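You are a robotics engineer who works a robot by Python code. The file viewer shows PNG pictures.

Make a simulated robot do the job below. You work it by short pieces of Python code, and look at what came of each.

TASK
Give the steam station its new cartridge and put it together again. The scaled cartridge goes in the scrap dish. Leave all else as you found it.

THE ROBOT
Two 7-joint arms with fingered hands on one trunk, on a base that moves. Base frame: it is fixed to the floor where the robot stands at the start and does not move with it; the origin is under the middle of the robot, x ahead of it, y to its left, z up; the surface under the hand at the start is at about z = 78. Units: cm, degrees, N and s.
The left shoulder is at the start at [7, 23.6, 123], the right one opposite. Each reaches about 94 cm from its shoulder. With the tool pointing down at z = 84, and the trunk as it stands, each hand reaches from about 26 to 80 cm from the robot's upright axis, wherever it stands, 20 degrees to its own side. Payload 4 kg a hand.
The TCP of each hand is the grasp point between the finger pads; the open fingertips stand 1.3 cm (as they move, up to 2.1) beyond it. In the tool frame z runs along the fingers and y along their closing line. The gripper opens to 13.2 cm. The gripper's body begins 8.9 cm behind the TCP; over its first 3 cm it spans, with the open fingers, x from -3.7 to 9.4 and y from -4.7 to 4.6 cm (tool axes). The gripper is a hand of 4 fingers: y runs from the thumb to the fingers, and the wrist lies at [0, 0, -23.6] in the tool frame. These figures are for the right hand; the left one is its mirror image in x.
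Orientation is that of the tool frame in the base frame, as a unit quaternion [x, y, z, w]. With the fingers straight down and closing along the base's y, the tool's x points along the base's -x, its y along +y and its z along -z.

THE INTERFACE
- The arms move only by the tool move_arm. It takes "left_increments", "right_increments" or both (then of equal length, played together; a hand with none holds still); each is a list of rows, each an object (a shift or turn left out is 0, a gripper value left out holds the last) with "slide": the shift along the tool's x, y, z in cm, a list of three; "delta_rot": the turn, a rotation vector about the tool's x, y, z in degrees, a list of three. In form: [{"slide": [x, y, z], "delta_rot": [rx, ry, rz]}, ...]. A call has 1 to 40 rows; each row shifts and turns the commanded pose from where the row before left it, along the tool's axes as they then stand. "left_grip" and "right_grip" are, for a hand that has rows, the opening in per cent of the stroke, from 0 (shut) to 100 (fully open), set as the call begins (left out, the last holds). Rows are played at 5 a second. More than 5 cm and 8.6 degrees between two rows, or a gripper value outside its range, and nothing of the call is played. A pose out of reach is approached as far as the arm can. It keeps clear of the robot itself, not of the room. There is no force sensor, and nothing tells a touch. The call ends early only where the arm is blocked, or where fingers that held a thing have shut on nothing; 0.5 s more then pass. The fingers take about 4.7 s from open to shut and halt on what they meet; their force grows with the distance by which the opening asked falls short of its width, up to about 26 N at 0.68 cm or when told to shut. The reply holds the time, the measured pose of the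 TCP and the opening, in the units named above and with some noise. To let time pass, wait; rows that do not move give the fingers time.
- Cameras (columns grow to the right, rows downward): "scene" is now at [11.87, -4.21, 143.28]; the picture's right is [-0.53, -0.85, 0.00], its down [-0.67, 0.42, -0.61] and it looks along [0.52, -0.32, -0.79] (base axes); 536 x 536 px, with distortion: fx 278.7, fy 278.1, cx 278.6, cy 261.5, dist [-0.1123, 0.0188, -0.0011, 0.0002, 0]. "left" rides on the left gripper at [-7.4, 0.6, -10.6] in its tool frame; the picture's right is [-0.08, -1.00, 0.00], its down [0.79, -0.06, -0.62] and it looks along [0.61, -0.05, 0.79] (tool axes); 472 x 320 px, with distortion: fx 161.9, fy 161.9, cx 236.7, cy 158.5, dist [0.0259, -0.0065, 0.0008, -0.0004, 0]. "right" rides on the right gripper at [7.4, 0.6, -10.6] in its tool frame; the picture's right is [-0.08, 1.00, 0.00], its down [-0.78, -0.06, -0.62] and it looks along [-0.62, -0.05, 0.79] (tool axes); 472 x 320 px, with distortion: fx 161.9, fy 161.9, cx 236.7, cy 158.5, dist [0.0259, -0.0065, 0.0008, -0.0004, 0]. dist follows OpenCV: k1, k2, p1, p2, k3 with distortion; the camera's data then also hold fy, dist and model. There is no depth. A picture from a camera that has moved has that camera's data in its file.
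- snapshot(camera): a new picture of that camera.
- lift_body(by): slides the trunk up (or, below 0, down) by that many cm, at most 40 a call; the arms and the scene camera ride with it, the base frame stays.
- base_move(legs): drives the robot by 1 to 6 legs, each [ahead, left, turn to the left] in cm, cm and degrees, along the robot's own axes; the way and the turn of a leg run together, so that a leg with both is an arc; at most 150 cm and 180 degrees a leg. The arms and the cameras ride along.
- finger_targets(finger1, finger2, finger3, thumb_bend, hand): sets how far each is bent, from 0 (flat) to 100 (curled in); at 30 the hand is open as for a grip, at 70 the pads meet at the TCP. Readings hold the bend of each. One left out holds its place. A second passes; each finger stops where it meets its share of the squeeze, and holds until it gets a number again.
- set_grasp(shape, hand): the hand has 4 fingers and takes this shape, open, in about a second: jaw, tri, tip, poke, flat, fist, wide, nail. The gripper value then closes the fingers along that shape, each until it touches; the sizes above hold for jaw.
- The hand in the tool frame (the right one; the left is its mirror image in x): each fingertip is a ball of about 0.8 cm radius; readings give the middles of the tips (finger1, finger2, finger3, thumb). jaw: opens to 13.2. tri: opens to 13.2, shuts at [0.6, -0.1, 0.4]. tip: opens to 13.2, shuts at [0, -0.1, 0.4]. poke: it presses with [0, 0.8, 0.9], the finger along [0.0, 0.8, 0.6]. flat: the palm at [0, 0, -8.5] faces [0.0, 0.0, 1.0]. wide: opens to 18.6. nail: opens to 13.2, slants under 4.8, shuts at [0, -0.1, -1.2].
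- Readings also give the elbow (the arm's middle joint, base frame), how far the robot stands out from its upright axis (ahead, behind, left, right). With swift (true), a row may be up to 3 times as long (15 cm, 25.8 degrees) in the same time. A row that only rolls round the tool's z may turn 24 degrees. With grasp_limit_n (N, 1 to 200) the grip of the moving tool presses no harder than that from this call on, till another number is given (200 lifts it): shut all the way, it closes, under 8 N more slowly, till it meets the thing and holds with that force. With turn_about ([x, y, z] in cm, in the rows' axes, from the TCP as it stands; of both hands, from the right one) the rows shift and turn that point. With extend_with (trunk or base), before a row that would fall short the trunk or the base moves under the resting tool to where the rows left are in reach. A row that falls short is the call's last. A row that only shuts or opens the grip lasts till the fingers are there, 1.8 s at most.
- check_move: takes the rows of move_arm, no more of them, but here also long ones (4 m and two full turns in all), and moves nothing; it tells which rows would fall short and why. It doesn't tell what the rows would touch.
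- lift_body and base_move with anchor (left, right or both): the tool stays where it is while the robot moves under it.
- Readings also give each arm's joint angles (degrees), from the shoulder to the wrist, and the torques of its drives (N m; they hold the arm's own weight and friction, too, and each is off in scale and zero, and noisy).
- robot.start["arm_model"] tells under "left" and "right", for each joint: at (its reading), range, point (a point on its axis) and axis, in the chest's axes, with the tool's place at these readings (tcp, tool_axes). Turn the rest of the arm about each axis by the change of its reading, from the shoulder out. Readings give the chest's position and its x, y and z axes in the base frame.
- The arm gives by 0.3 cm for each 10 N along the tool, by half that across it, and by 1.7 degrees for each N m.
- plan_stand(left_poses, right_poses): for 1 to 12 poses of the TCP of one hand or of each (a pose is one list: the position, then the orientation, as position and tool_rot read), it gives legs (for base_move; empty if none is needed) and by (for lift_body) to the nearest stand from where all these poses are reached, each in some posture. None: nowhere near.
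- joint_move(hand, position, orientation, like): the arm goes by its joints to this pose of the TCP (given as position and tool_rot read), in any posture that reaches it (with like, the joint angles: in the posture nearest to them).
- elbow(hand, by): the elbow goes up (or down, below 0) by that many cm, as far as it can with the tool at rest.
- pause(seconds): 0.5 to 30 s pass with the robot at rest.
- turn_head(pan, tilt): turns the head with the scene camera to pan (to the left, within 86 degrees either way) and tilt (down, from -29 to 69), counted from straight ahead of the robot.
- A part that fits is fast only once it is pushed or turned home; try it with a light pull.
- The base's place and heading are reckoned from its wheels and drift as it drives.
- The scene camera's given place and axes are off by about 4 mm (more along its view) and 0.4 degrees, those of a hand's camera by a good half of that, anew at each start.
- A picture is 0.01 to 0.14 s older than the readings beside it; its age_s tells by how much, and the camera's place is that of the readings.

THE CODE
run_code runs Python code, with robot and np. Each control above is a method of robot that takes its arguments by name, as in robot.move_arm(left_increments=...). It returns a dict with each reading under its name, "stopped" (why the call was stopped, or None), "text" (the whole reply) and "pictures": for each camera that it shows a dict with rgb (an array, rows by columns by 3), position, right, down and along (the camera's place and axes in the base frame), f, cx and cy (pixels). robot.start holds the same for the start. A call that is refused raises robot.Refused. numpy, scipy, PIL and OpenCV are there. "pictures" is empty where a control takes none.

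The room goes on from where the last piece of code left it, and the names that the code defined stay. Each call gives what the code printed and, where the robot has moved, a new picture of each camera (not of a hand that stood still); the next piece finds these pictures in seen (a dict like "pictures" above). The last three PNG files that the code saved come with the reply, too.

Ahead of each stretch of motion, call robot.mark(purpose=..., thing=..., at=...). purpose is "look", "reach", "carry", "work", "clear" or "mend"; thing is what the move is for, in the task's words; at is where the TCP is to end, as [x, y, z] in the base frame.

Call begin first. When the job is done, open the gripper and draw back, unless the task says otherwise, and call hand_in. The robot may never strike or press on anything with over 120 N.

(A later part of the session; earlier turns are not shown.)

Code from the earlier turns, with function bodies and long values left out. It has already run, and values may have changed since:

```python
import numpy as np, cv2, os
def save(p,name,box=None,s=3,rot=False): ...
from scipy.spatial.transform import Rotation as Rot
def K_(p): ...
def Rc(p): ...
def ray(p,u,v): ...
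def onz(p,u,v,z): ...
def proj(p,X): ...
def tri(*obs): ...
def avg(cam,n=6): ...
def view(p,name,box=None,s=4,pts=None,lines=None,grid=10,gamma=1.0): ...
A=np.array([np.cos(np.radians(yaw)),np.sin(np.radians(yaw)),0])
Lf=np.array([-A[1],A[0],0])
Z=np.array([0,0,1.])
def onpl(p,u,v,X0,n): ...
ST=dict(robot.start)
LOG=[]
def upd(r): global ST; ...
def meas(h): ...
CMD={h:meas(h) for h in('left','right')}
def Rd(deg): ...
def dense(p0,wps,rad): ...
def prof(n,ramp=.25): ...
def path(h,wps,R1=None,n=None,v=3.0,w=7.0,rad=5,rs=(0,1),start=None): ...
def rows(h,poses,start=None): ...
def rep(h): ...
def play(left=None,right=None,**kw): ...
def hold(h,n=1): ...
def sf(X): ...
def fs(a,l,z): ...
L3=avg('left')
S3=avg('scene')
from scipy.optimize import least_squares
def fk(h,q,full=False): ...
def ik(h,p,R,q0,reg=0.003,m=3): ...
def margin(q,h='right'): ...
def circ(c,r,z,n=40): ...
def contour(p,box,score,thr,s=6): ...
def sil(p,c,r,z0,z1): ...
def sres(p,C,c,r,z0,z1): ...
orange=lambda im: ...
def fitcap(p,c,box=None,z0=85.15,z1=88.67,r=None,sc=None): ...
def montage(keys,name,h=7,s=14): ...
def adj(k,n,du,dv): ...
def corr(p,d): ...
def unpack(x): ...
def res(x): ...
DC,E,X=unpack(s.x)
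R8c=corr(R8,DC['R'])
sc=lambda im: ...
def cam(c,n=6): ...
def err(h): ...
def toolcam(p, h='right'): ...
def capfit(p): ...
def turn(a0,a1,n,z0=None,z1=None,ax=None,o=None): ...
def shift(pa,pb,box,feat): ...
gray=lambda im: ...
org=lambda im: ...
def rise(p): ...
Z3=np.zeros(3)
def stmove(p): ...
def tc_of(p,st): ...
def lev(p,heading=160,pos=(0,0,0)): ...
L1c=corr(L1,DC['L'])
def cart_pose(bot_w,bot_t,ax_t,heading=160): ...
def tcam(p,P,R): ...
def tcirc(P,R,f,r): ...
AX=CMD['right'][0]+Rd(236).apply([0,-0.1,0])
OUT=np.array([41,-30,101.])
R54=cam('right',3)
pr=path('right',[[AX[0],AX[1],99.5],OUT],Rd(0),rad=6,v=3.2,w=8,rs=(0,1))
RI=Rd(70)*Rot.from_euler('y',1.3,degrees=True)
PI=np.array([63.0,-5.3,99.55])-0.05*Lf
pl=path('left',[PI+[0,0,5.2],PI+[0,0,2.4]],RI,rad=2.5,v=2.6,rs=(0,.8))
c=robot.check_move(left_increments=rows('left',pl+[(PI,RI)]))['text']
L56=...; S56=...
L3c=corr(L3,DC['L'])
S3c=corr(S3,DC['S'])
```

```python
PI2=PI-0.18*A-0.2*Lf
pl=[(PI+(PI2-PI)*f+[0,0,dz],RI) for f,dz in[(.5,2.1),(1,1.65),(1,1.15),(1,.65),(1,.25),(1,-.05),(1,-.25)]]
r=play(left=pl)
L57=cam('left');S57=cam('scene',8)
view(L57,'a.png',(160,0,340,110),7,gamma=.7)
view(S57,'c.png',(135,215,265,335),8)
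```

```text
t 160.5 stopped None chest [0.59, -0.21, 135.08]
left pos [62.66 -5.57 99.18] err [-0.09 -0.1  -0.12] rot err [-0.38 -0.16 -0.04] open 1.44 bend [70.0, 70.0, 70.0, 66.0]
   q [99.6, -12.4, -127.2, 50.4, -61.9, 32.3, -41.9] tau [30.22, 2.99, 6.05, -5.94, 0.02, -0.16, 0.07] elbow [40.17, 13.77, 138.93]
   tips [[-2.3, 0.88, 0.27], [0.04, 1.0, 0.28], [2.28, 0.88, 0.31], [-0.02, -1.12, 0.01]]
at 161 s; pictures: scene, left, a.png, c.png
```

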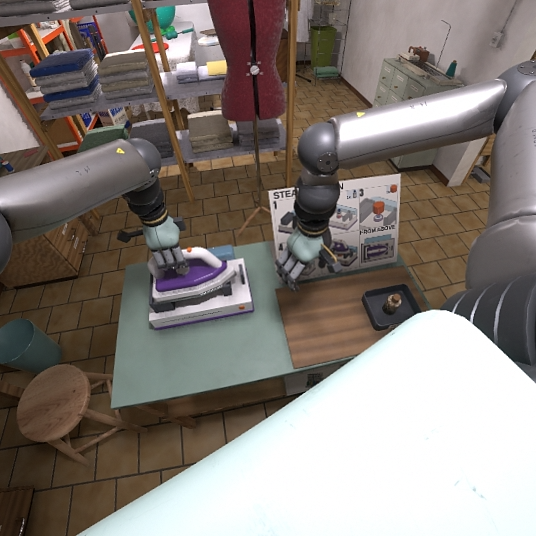

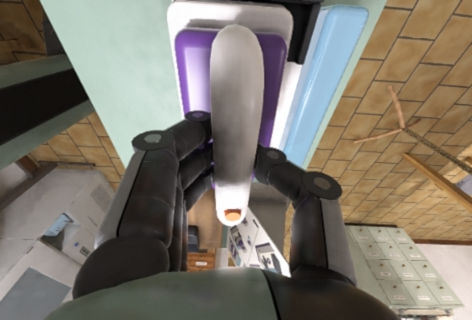

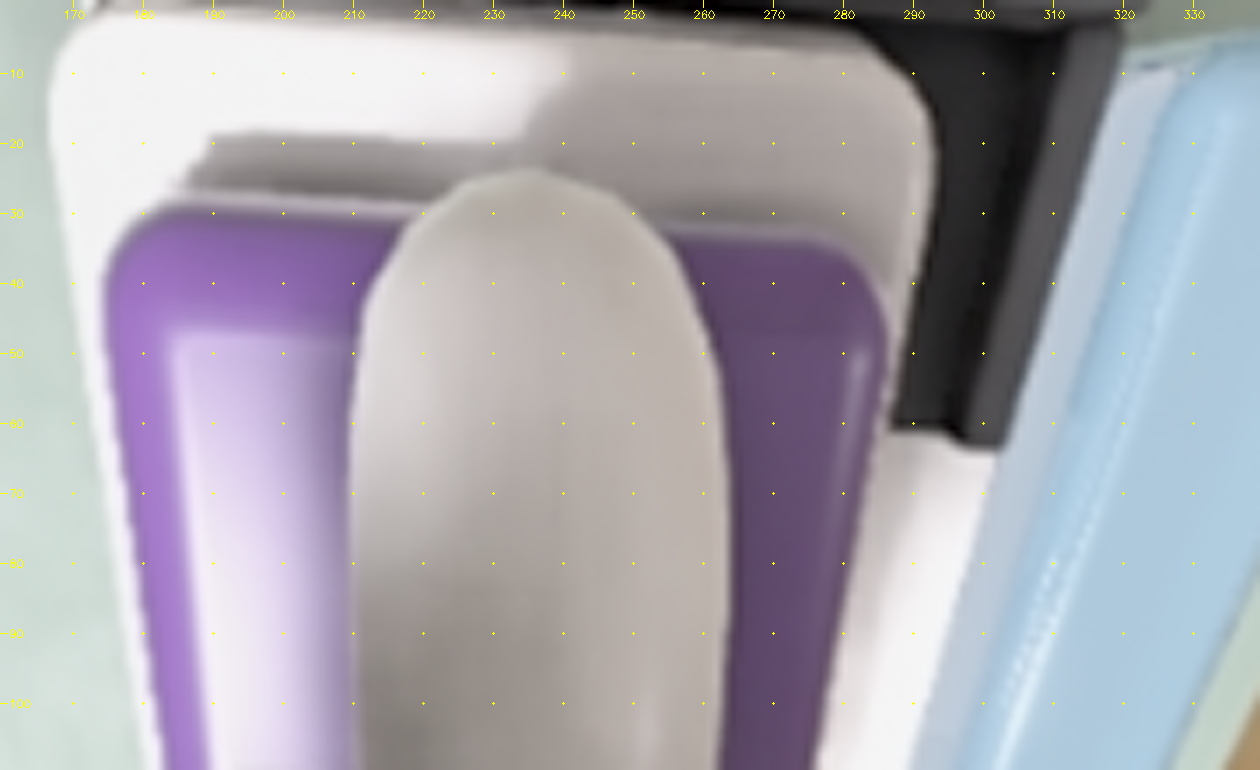

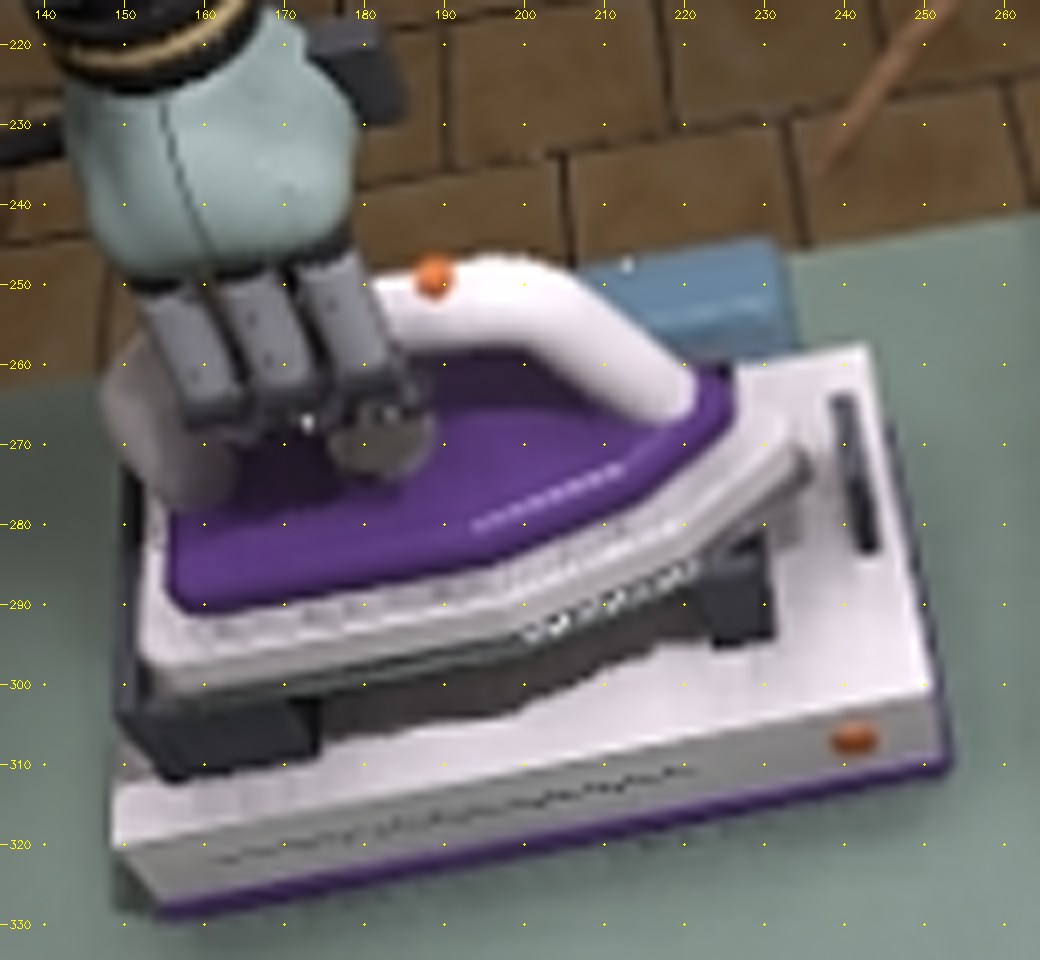

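```python
L57=cam('left');S57=cam('scene',8);R57=cam('right')
view(L57,'a.png',(150,0,330,240),5,gamma=.8)
view(L3,'b.png',(150,0,330,240),5,gamma=.8)
view(R57,'c.png',(250,110,472,290),6,gamma=.8)
print(robot.check_move(left_increments=[{'slide':[0,0,-0.01]}])['text'])
```

```text
every row is in reach
left fingertips at the last pose, as now bent (base frame): [[62.7, -3.1, 99.0], [61.9, -5.2, 99.0], [61.1, -7.4, 99.1], [63.8, -5.9, 99.4]]
at 161 s; pictures: scene, a.png, b.png, c.png
```

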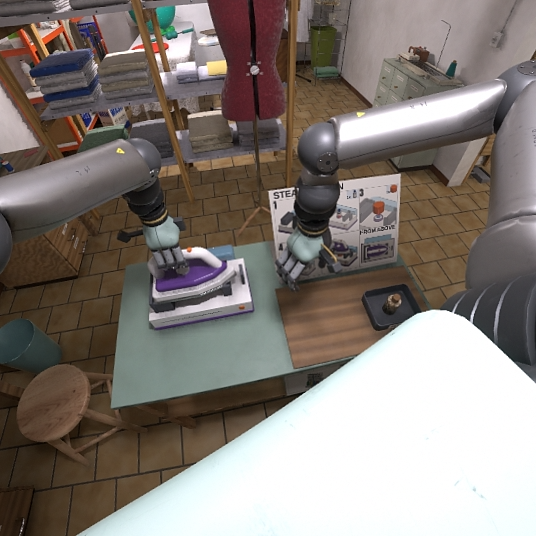

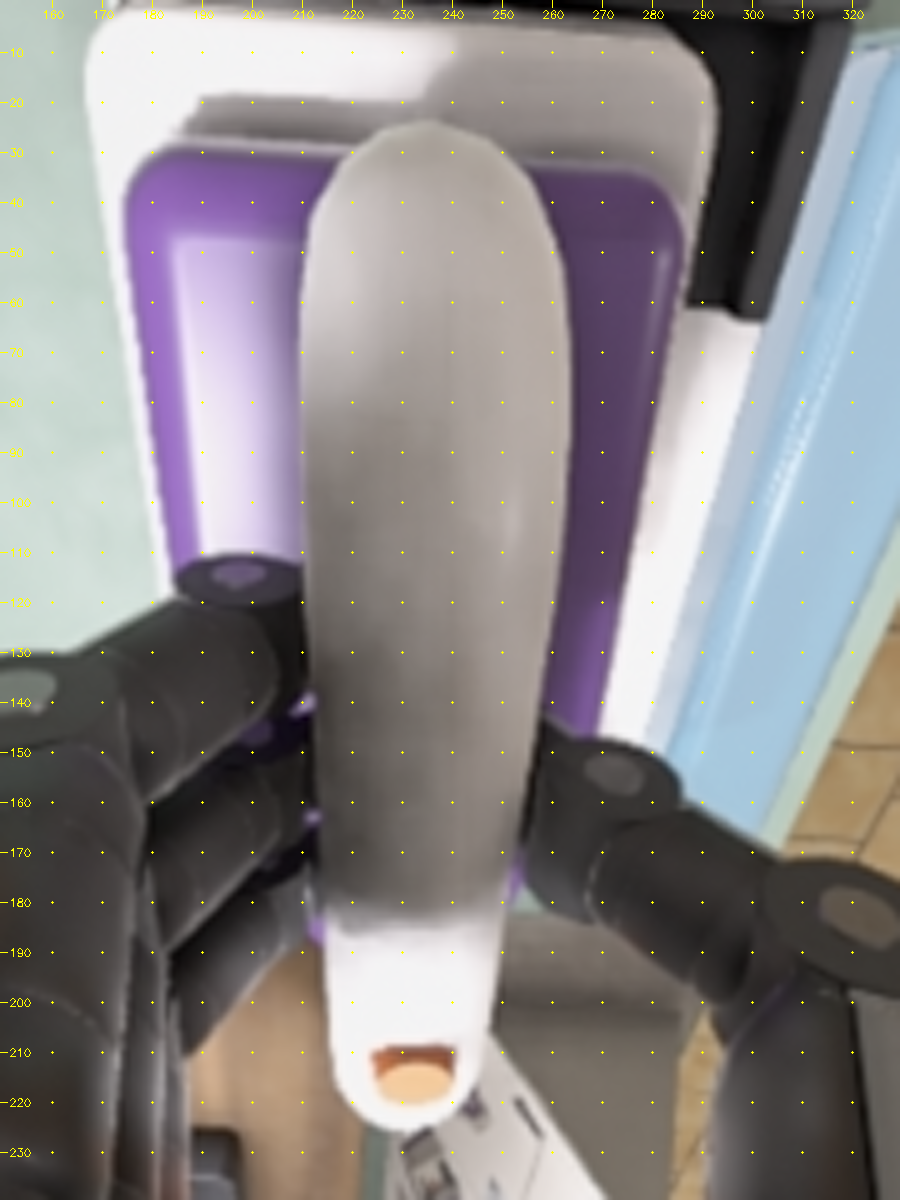

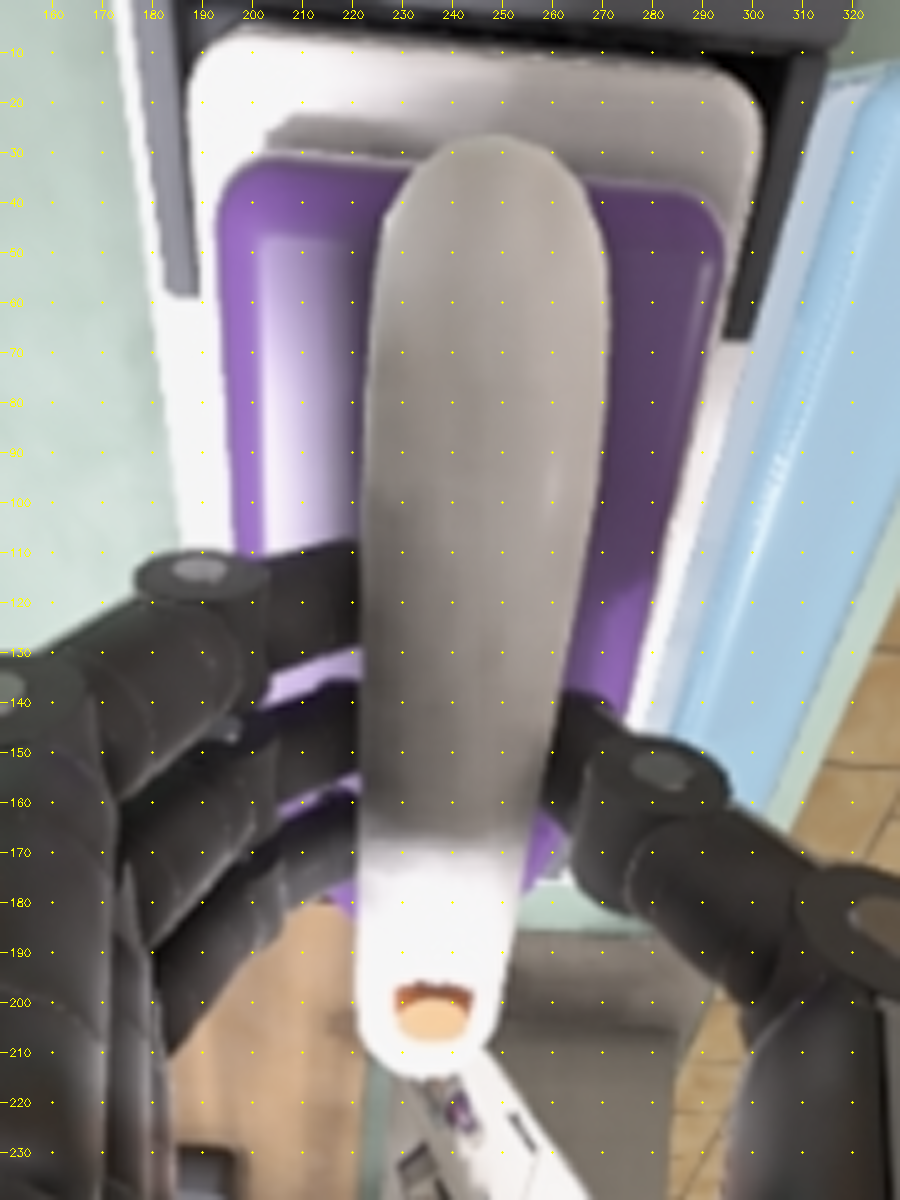

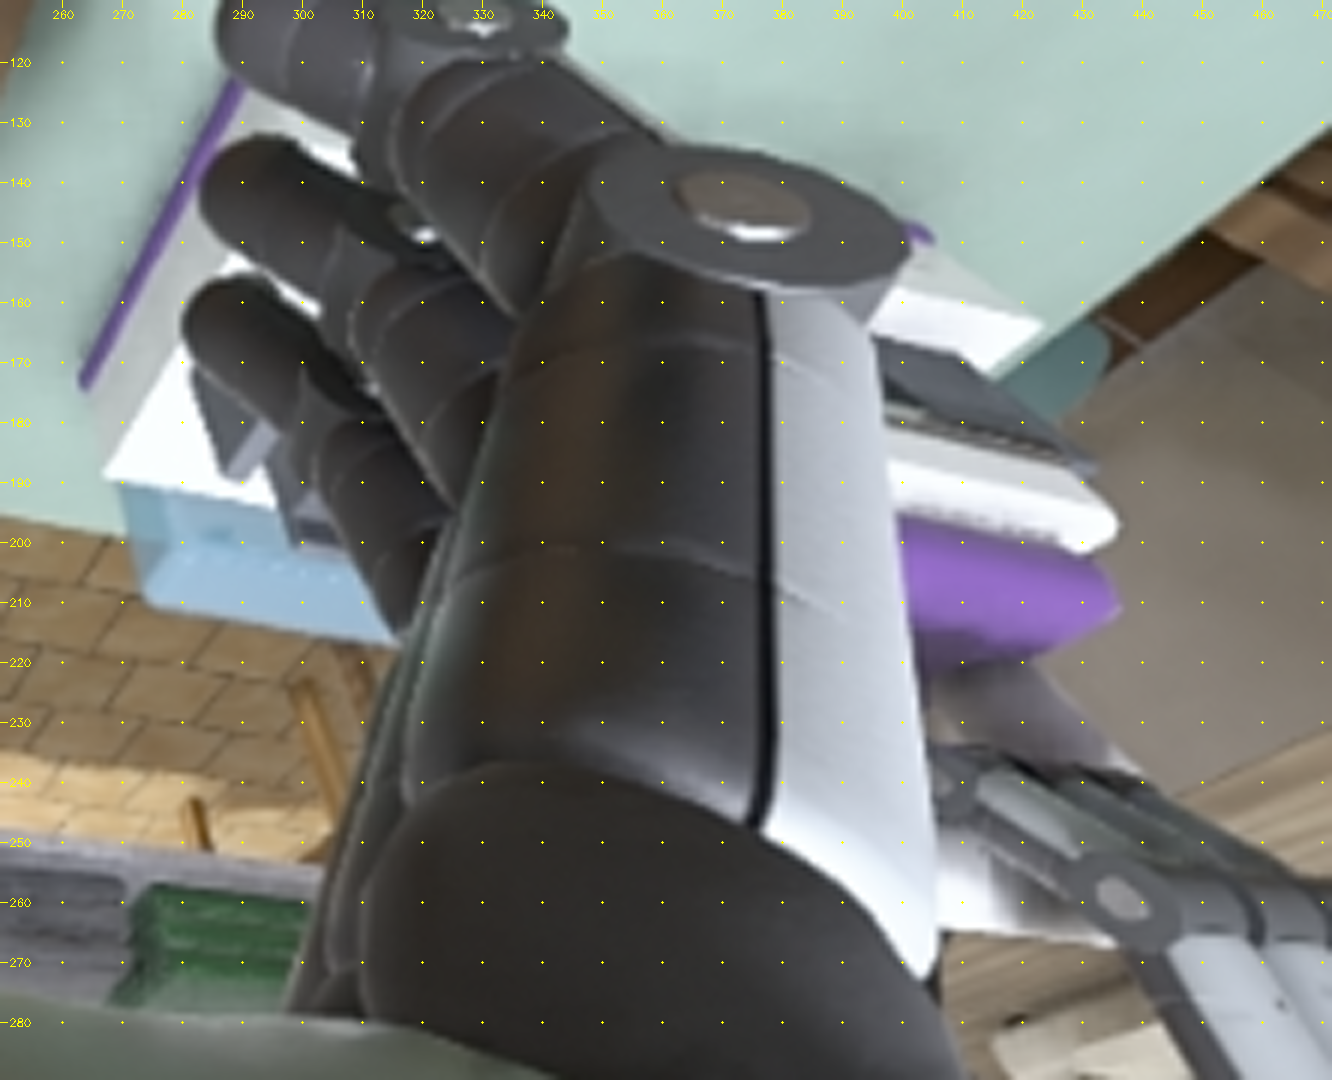

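```python
# (pixel before, height, weights u,v)
FL=[((187,21),90.8,(1,.15)),((302,25),90.8,(1,.15)),((205,7),91,(.1,1)),((285,12),91,(.1,1)),((192.8,45),93,(1,.15)),((294.5,50),93,(1,.15)),((206,31),93,(.1,1)),((280,37),93,(.1,1)),((196.2,110),93,(1,0)),((275,140),93,(1,0)),((236,203),101.8,(1,1)),((248.5,26.5),99.0,(.5,.7)),((221.5,100),100.1,(1,0)),((268.3,100),100.1,(1,0)),((221,180),100.1,(1,0)),((253.5,180),100.1,(1,0)),((235,215),100.8,(.5,.7))]
XL=np.array([onz(L3c,*uv,z) for uv,z,w in FL]);WL=np.array([w for *_,w in FL])
FS=[((228.7,245),89),((175.2,214.2),101.8),((135,268),90.8),((169,239),94.8)]
XS=np.array([onz(S3c,*uv,z) for uv,z in FS])
O=fs(-0.45,16.9,100)
def fitiron(Lp,uvL,Sp,uvS,dS=np.array([0.15,-0.05,0])):
    def T(x,X): return Rot.from_rotvec(np.radians(x[3]*A+x[4]*Lf+x[5]*Z)).apply(X-O)+O+x[0]*A+x[1]*Lf+x[2]*Z
    s=least_squares(lambda x:np.r_[((proj(Lp,T(x,XL))-uvL)*WL).ravel(),(proj(Sp,T(x,XS)+dS)-uvS).ravel()],np.zeros(6),loss='soft_l1')
    print('shift a,l,z at handle',s.x[:3],'turn about a,l,z',s.x[3:],'rms',np.std(s.fun))
    for nm,P in(('heel near',fs(-5.8,25.6,88.5)),('heel far',fs(4.8,25.6,88.5)),('nose',fs(-.5,3,88.5)),('front rest',fs(-.5,6,88.5))): print(nm,sf(T(s.x,P))-sf(P))
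    return s.x,T
uv57=np.array([(166.7,15),(293,22),(186,1.5),(274,5.3),(174.5,42),(286.3,48),(188,29.2),(271,33.5),(184,110),(270,140),(232.3,215.5),(235.5,23.7),(210.2,100),(262.5,100),(214,180),(251.5,180),(231.5,225.5)])
x57,T=fitiron(L57,uv57,S57,np.array([(235.5,273.2),(188.8,249),(152,297),(182,269)]))
for nm,a,b,z in[('far lip end',(299.5,67.5),(303,63.5),89.6),('far lip back',(315,10),(319.5,4),89.6)]:
    print(nm,sf(onz(L3c,*a,z)),sf(onz(L57,*b,z)))
uv56=np.array([(185.3,17),(302.6,21),(204,2.5),(285,7),(191.3,42),(295.4,46),(205,27.5),(280,33.3),(195.8,110),(275,140),(236.4,202.3),(248.5,24.5),(221.8,100),(268.8,100),(221.4,180),(254,180),(235.3,214)])
print('before lowering');x56,_=fitiron(L56,uv56,S56,np.array([(233,267),(186.3,243),(149.3,290),(179.3,262.8)]))
print('lips inner',sf(onz(L3c,189.5,58.5,89.6)),sf(onz(L3c,294,67.5,89.6)),sf(onz(L57,297.5,63.5,89.6)),sf(onz(L57,312.5,4,89.6)))
print(sf(onz(R8c,285.5,178.7,89.6)),sf(onz(R8c,194.5,186,89.6)),sf(onz(R8c,285,204,89.6)),sf(onz(R8c,202,209,89.6)))
```

```text
shift a,l,z at handle [-0.67 -0.23  0.82] turn about a,l,z [-0.62  3.62  0.91] rms 0.4635728587532133
heel near [-1.53 -0.44  1.09]
heel far [-1.55 -0.28  0.42]
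nose [-1.17 -0.36  0.99]
front rest [-1.22 -0.36  0.96]
far lip end [ 5.99 21.33 89.6 ] [ 5.87 21.23 89.6 ]
far lip back [ 5.89 25.99 89.6 ] [ 5.74 25.77 89.6 ]
before lowering
shift a,l,z at handle [0.14 0.13 2.47] turn about a,l,z [-0.07  0.29  0.12] rms 0.22559268541880598
heel near [0.07 0.11 2.48]
heel far [0.07 0.13 2.43]
nose [0.11 0.12 2.49]
front rest [0.11 0.12 2.48]
lips inner [-6.12 21.2  89.6 ] [ 5.38 21.28 89.6 ] [ 5.28 21.19 89.6 ] [ 5.13 25.73 89.6 ]
[-5.84 21.56 89.6 ] [ 5.29 21.87 89.6 ] [-6.26 26.54 89.6 ] [ 5.38 26.67 89.6 ]
at 161 s; pictures: none, as the robot has not moved
```

```python
def rotx(x): return Rot.from_rotvec(np.radians(x[3]*A+x[4]*Lf+x[5]*Z))
def sh(x): return x[0]*A+x[1]*Lf+x[2]*Z
def handfor(xnow,xt,base):
    p,R=base;Q=rotx(xt)*rotx(xnow).inv()
    return Q.apply(p-O-sh(xnow))+O+sh(xt),Q*R
base=CMD['left']
xt=np.array([0.07,-0.2,1.8,0,0,0])
pT,RT=handfor(x57,xt,base);print(pT-base[0],(RT*base[1].inv()).as_rotvec(degrees=True))
robot.mark(purpose='mend',thing='iron of the steam station',at=[float(v) for v in pT-[0,0,1.8]])
pl=[]
for f,z in[(0.02,1.15),(.15,1.6),(.4,1.85),(.7,1.9),(.92,1.85),(1,1.8)]:
    x=x57+(xt-x57)*f;x[2]=z;pl.append(handfor(x57,x,base))
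r=play(left=pl)
L58=cam('left');S58=cam('scene',8)
view(L58,'a.png',(150,0,330,240),5,gamma=.8)
view(L58,'b.png',(160,0,340,110),7,gamma=.7)
view(S58,'c.png',(135,215,265,335),8)
```

```text
[ 0.8  -0.25  1.  ] [-0.65 -3.61 -0.91]
t 162.2 stopped None chest [0.6, -0.21, 135.09]
left pos [ 63.69  -5.7  100.5 ] err [0.14 0.02 0.2 ] rot err [-0.38  0.18 -0.09] open 0.52 bend [72.0, 72.0, 71.0, 68.0]
   q [101.3, -10.7, -125.4, 54.1, -60.7, 28.1, -41.0] tau [30.48, 2.17, 6.63, -6.33, 0.17, -0.16, 0.03] elbow [40.33, 14.51, 139.97]
   tips [[-2.37, 0.38, 0.32], [0.03, 0.49, 0.23], [2.26, 0.47, 0.44], [-0.01, -0.9, 0.09]]
at 162 s; pictures: scene, left, a.png, b.png, c.png
```

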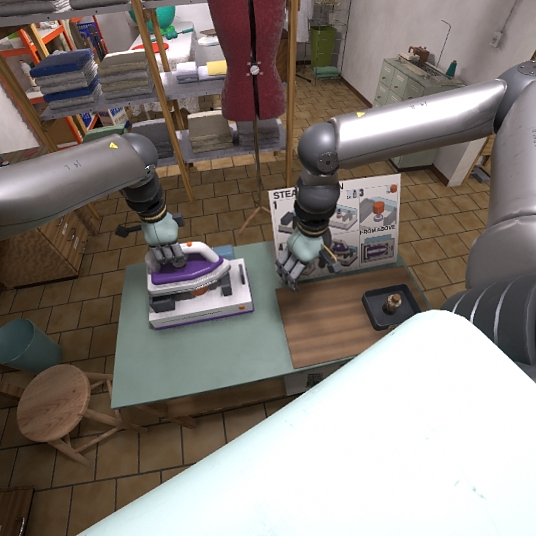

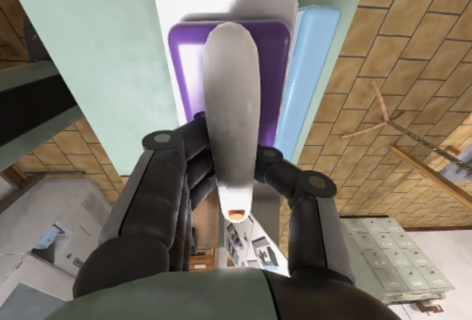

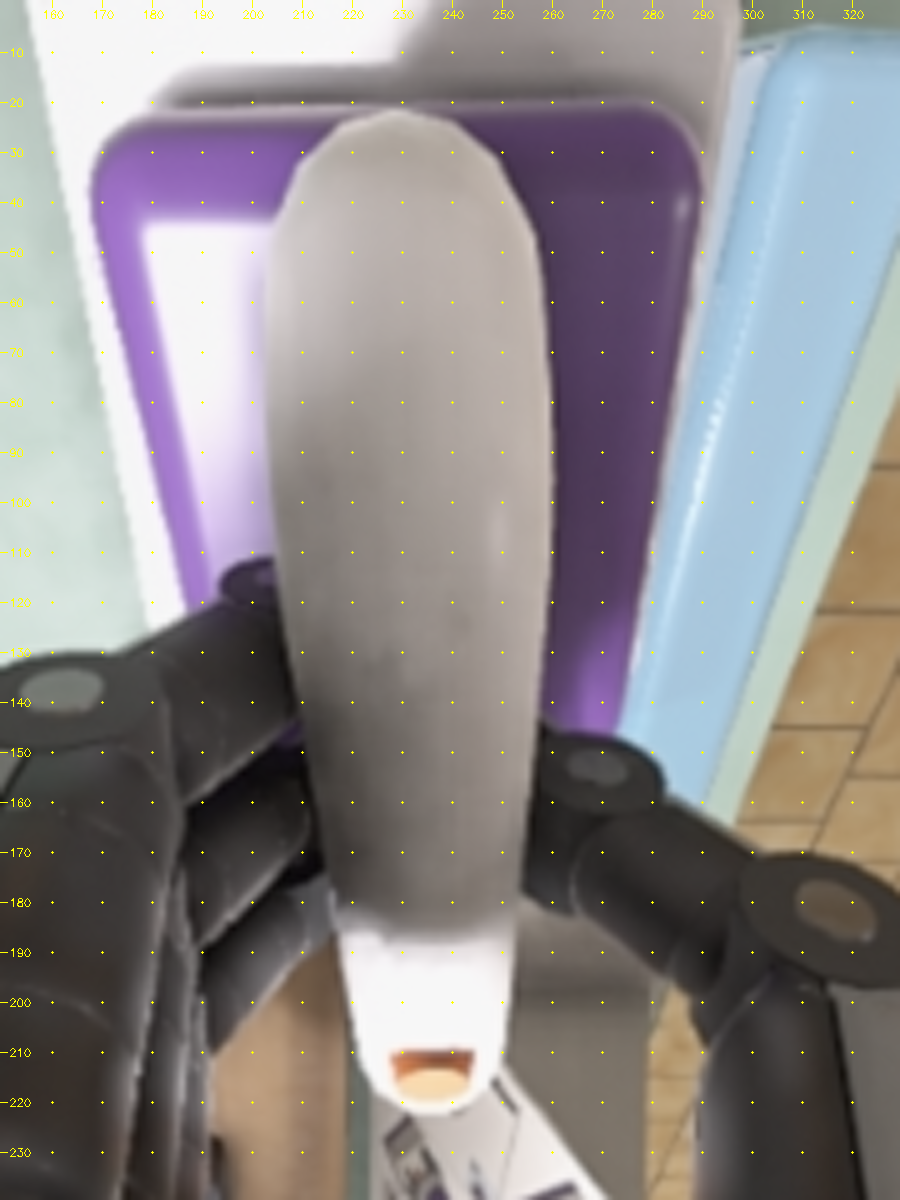

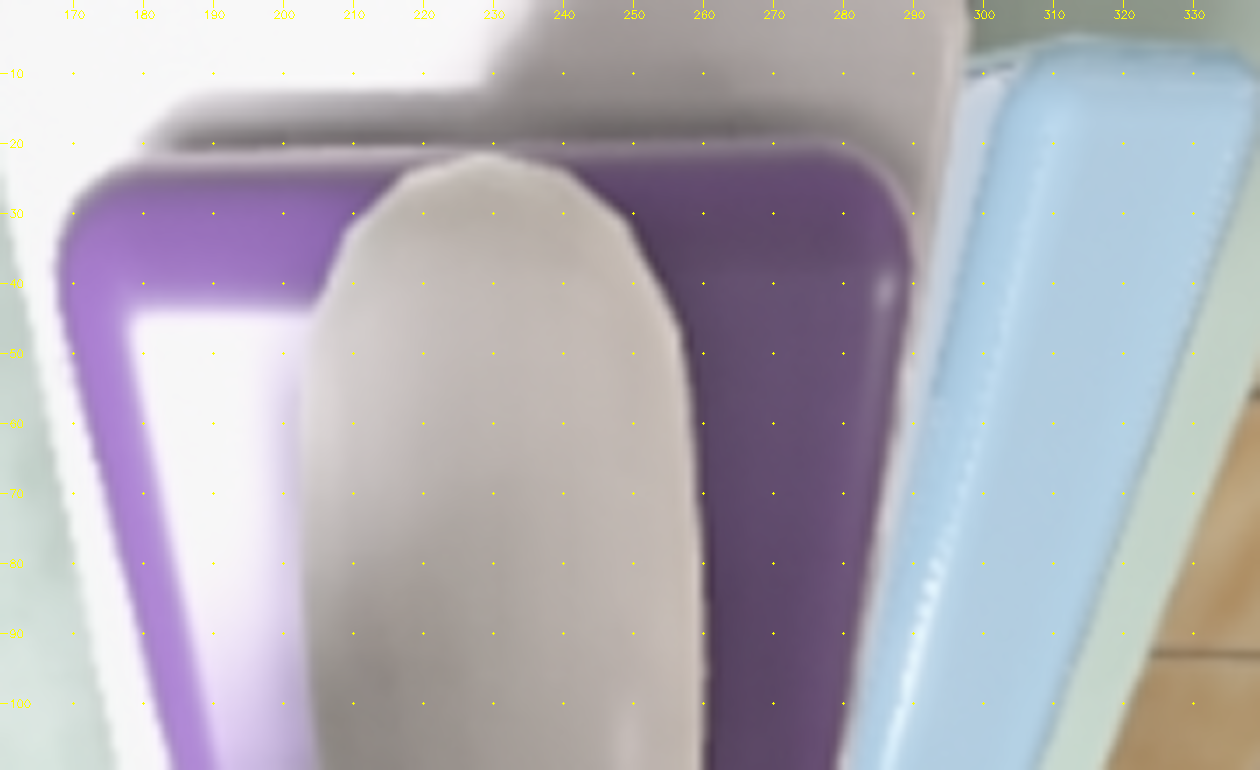

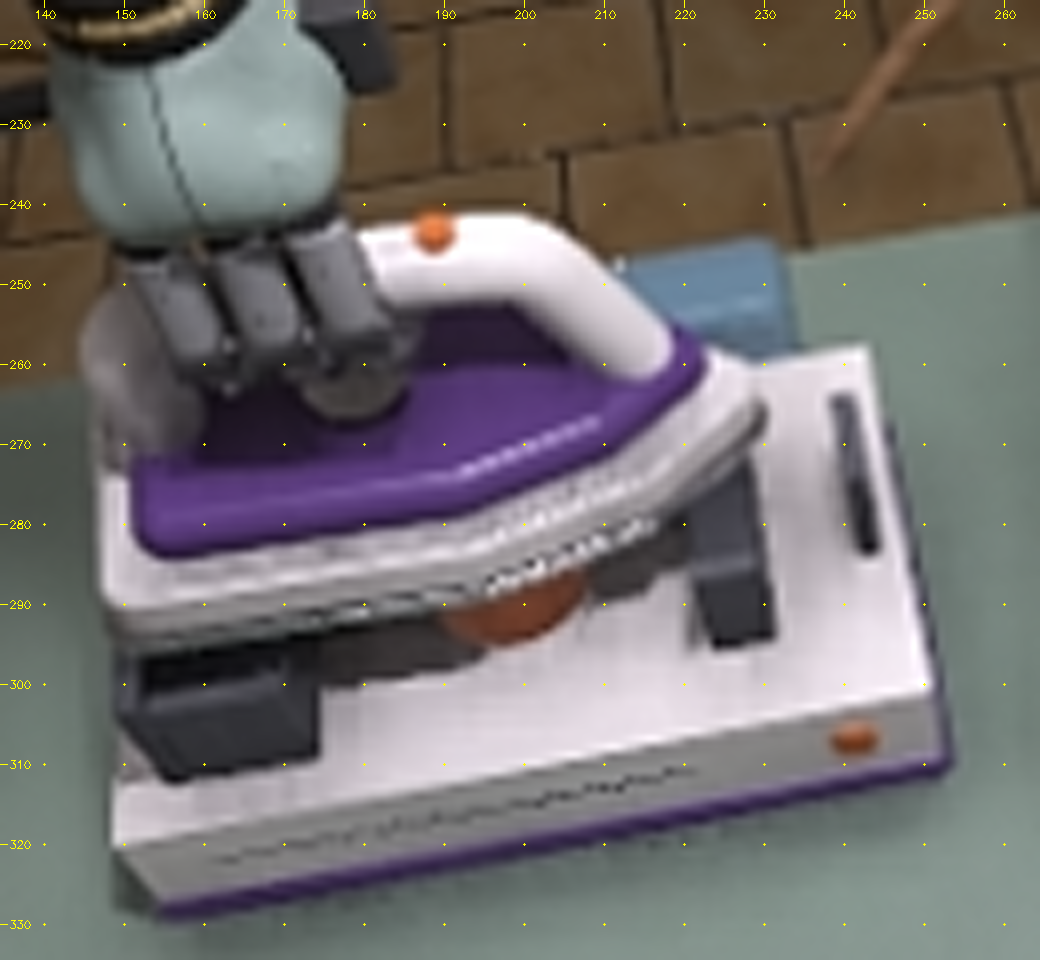

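```python
def fitiron(Lp,uvL,Sp,uvS,dS=np.array([0.15,-0.05,0])):
    uvL=np.array(uvL,float);uvS=np.array(uvS,float)
    def T(x,X): return rotx(x).apply(X-O)+O+sh(x)
    s=least_squares(lambda x:np.nan_to_num(np.r_[((proj(Lp,T(x,XL))-uvL)*WL).ravel(),(proj(Sp,T(x,XS)+dS)-uvS).ravel()]),np.zeros(6),loss='soft_l1')
    print('shift a,l,z at handle',s.x[:3],'turn about a,l,z',s.x[3:],'rms',np.std(s.fun))
    for nm,P in(('heel near',fs(-5.8,25.6,88.5)),('heel far',fs(4.8,25.6,88.5)),('nose',fs(-.5,3,88.5)),('front rest',fs(-.5,6,88.5))): print(nm,sf(T(s.x,P))-sf(P))
    return s.x,T
N=(np.nan,np.nan)
uv58=[(155.8,3),(297.7,3),N,N,(167.6,37),(290,37),(183,22.5),(272,20.5),(185.3,112),(273,142),(236,216),(229,21.5),(204,100),(260.3,100),(216.3,180),(253.8,180),(236.5,222.3)]
x58,T=fitiron(L58,uv58,S58,[(230.2,267),(188.6,243.3),(147.3,289.5),(178.5,262.3)])
view(L58,'a.png',(150,0,330,240),5,gamma=.8,pts=T(x58,XL))
print('tank',sf(onz(L3c,335,10.8,88)),sf(onz(L58,314,5,88)))
```

```text
shift a,l,z at handle [ 0.13 -0.06  2.5 ] turn about a,l,z [ 5.12 -0.71  3.51] rms 0.6473935605786975
heel near [-0.28  0.6   3.23]
heel far [-0.3   1.24  3.4 ]
nose [1.1  1.05 1.31]
front rest [0.92 1.03 1.57]
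tank [ 8.46 26.24 88.  ] [ 8.3  26.19 88.  ]
at 162 s; pictures: a.png
```

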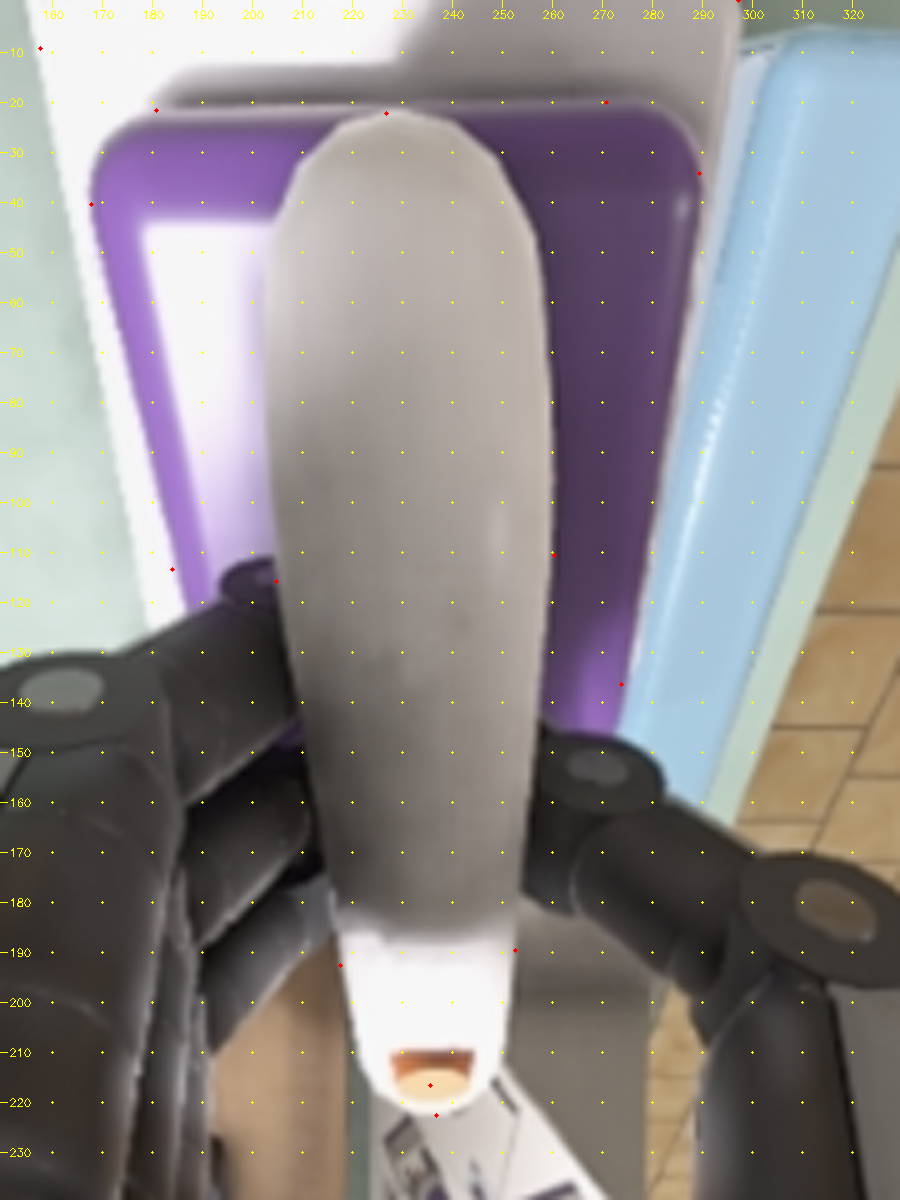

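```python
base=CMD['left'];xt=np.array([0.05,-0.25,1.8,0,0,0])
pl=[handfor(x58,x58+(xt-x58)*f,base) for f in prof(6)]
r=play(left=pl)
L59=cam('left');S59=cam('scene',8)
view(L59,'a.png',(150,0,330,240),5,gamma=.8,pts=T(xt,XL))
view(S59,'c.png',(135,215,265,335),8,pts=T(xt,XS)+[0.15,-0.05,0])
```

```text
t 163.9 stopped None chest [0.6, -0.22, 135.09]
left pos [63.35 -6.09 99.72] err [ 0.06 -0.03  0.09] rot err [-0.05  0.15  0.07] open 0.5 bend [72.0, 72.0, 71.0, 68.0]
   q [100.0, -8.0, -124.3, 54.8, -57.7, 30.0, -44.5] tau [30.97, 2.31, 7.29, -5.77, 0.44, 0.07, 0.02] elbow [40.79, 16.31, 139.41]
   tips [[-2.24, 0.31, 0.36], [0.03, 0.49, 0.23], [2.25, 0.49, 0.42], [-0.01, -0.9, 0.09]]
at 164 s; pictures: scene, left, a.png, c.png
```

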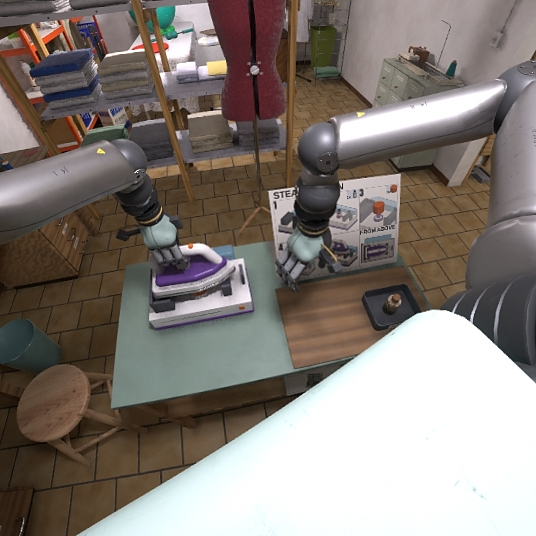

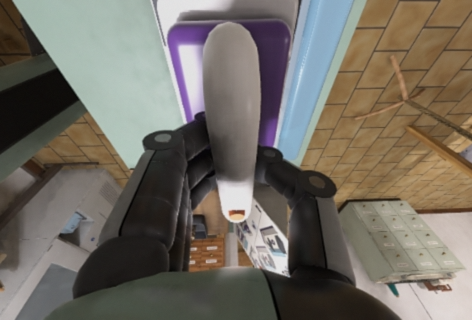

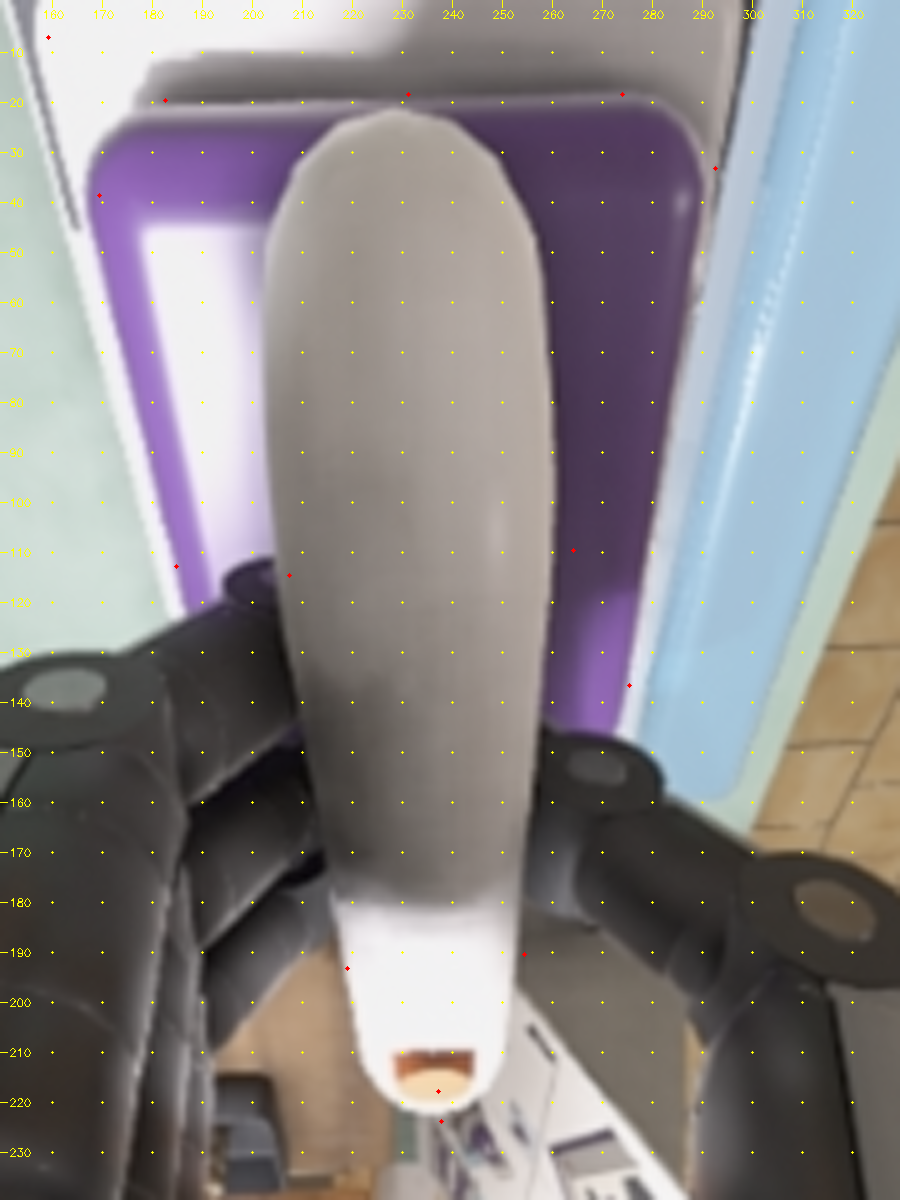

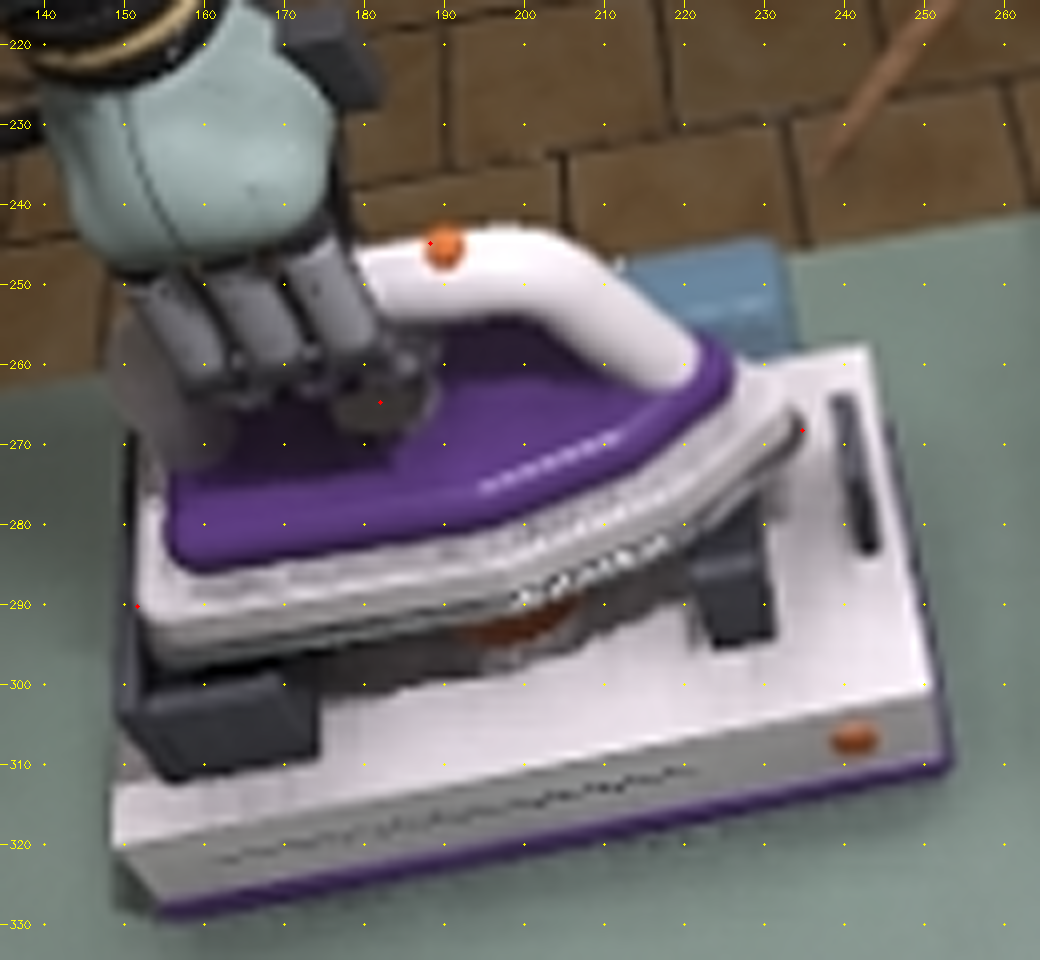

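```python
uv59=[(156.5,9),(297.7,2),N,N,(167,37),(290.2,37),(183,22.3),(272,20.3),(184.5,112),(273,142),(236,216),(229,21.5),(203.8,100),(260.7,100),(216.3,180),(253.8,180),(236.5,222.3)]
x59,T=fitiron(L59,uv59,S59,[(235,268.2),(190,245.2),(151.7,291),(182.5,264.3)])
lip=lambda a:[fs(a,21.2,89.6),fs(a,26,89.6)]
view(L59,'a.png',(140,0,200,70),14,gamma=1.3,grid=5)
view(L59,'b.png',(270,0,330,70),14,gamma=.8,grid=5)
for p,pts in((L3c,[(182.3,58),(177,2),(299.7,67.3),(315,11)]),(L59,[(164.3,45),(151.8,1),(293.7,30),(300.4,1)]),(L1c,[(192.8,49),(190,4),(282.3,57),(291.3,13)])):
    print([sf(onz(p,*uv,89.6))[:2] for uv in pts])
print('white',sf(onz(L1c,198.2,20,90.8)),sf(onz(L1c,282,25,90.8)),sf(onz(L59,156.5,9,90.8+x59[2])),sf(onz(L59,297.7,2,90.8+x59[2])))
print('purple',sf(onz(L1c,202.6,40,93)),sf(onz(L1c,275.3,44,93)),sf(onz(L59,167,37,93+x59[2])),sf(onz(L59,290.2,37,93+x59[2])))
```

```text
shift a,l,z at handle [-0.08 -0.38  1.69] turn about a,l,z [0.37 0.08 0.33] rms 0.5842239208994574
heel near [-0.15 -0.34  1.76]
heel far [-0.15 -0.28  1.74]
nose [-0.02 -0.31  1.6 ]
front rest [-0.04 -0.31  1.62]
[array([-6.89, 21.17]), array([-6.79, 25.5 ]), array([ 6.  , 21.35]), array([ 5.92, 25.93])]
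[array([-6.98, 21.19]), array([-7.09, 24.27]), array([ 5.7 , 22.44]), array([ 5.77, 24.42])]
[array([-6.87, 21.26]), array([-6.79, 25.82]), array([ 5.92, 21.34]), array([ 5.84, 26.01])]
white [-5.67 24.39 90.8 ] [ 4.72 24.75 90.8 ] [-5.97 23.88 92.49] [ 4.63 24.38 92.49]
purple [-4.86 22.58 93.  ] [ 3.91 22.9  93.  ] [-5.04 22.52 94.69] [ 3.89 22.57 94.69]
at 164 s; pictures: a.png, b.png
```

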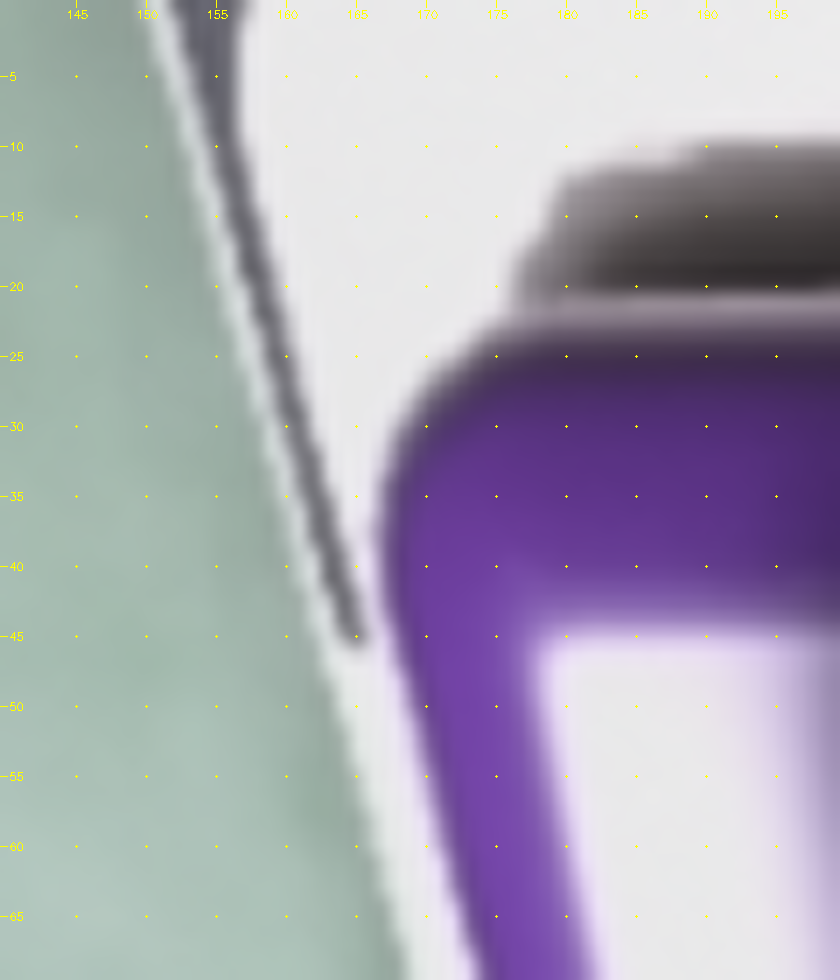

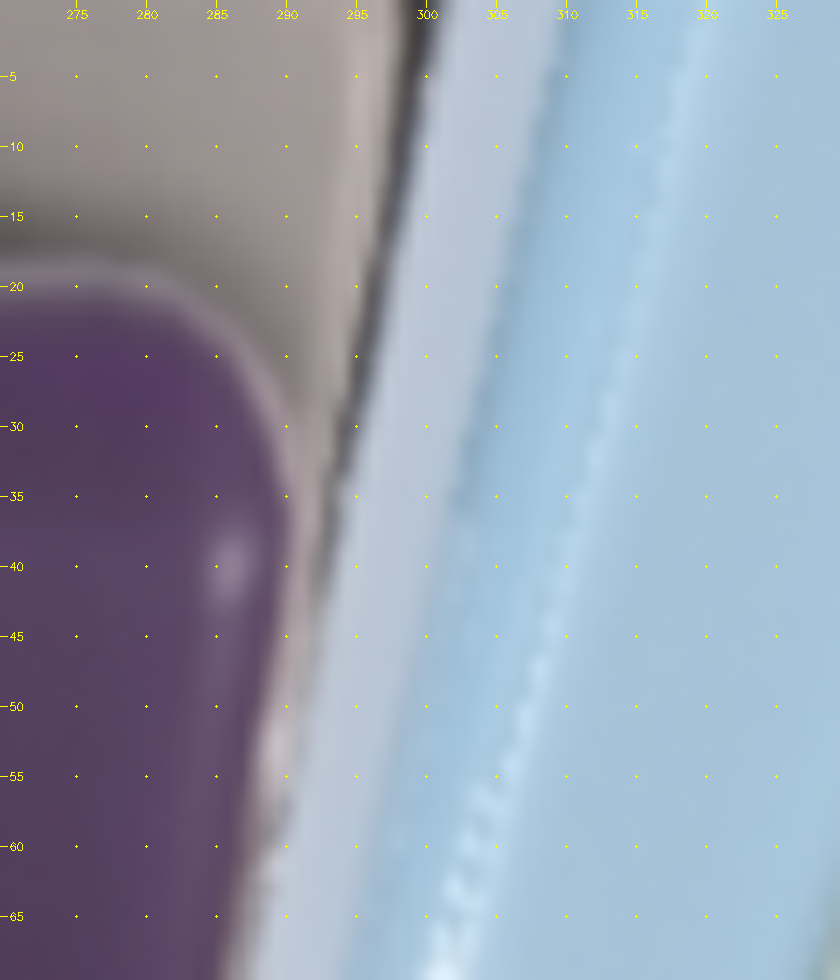

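```python
base=CMD['left'];xt=np.array([-0.08,-0.12,0.6,0,0.08,0.1])
pl=[]
for f,z in[(.5,1.62),(1,1.45),(1,1.22),(1,1.0),(1,.78),(1,.6)]:
    x=x59+(xt-x59)*f;x[2]=z;pl.append(handfor(x59,x,base))
r=play(left=pl)
L60=cam('left');S60=cam('scene',8)
view(L60,'a.png',(135,0,330,240),5,gamma=.9)
view(S60,'c.png',(135,215,265,335),8,pts=T(xt,XS)+[0.15,-0.05,0])
```

```text
t 165.5 stopped None chest [0.6, -0.19, 135.09]
left pos [63.35 -5.74 98.63] err [-0.02  0.09  0.1 ] rot err [ 0.18  0.19 -0.12] open 0.47 bend [72.0, 72.0, 71.0, 68.0]
   q [98.8, -7.7, -124.8, 54.4, -56.8, 29.8, -45.3] tau [31.96, 2.23, 7.51, -5.75, 0.39, 0.12, 0.03] elbow [40.95, 16.08, 138.5]
   tips [[-2.24, 0.31, 0.36], [0.03, 0.49, 0.23], [2.25, 0.49, 0.42], [-0.01, -0.9, 0.09]]
at 166 s; pictures: scene, left, a.png, c.png
```

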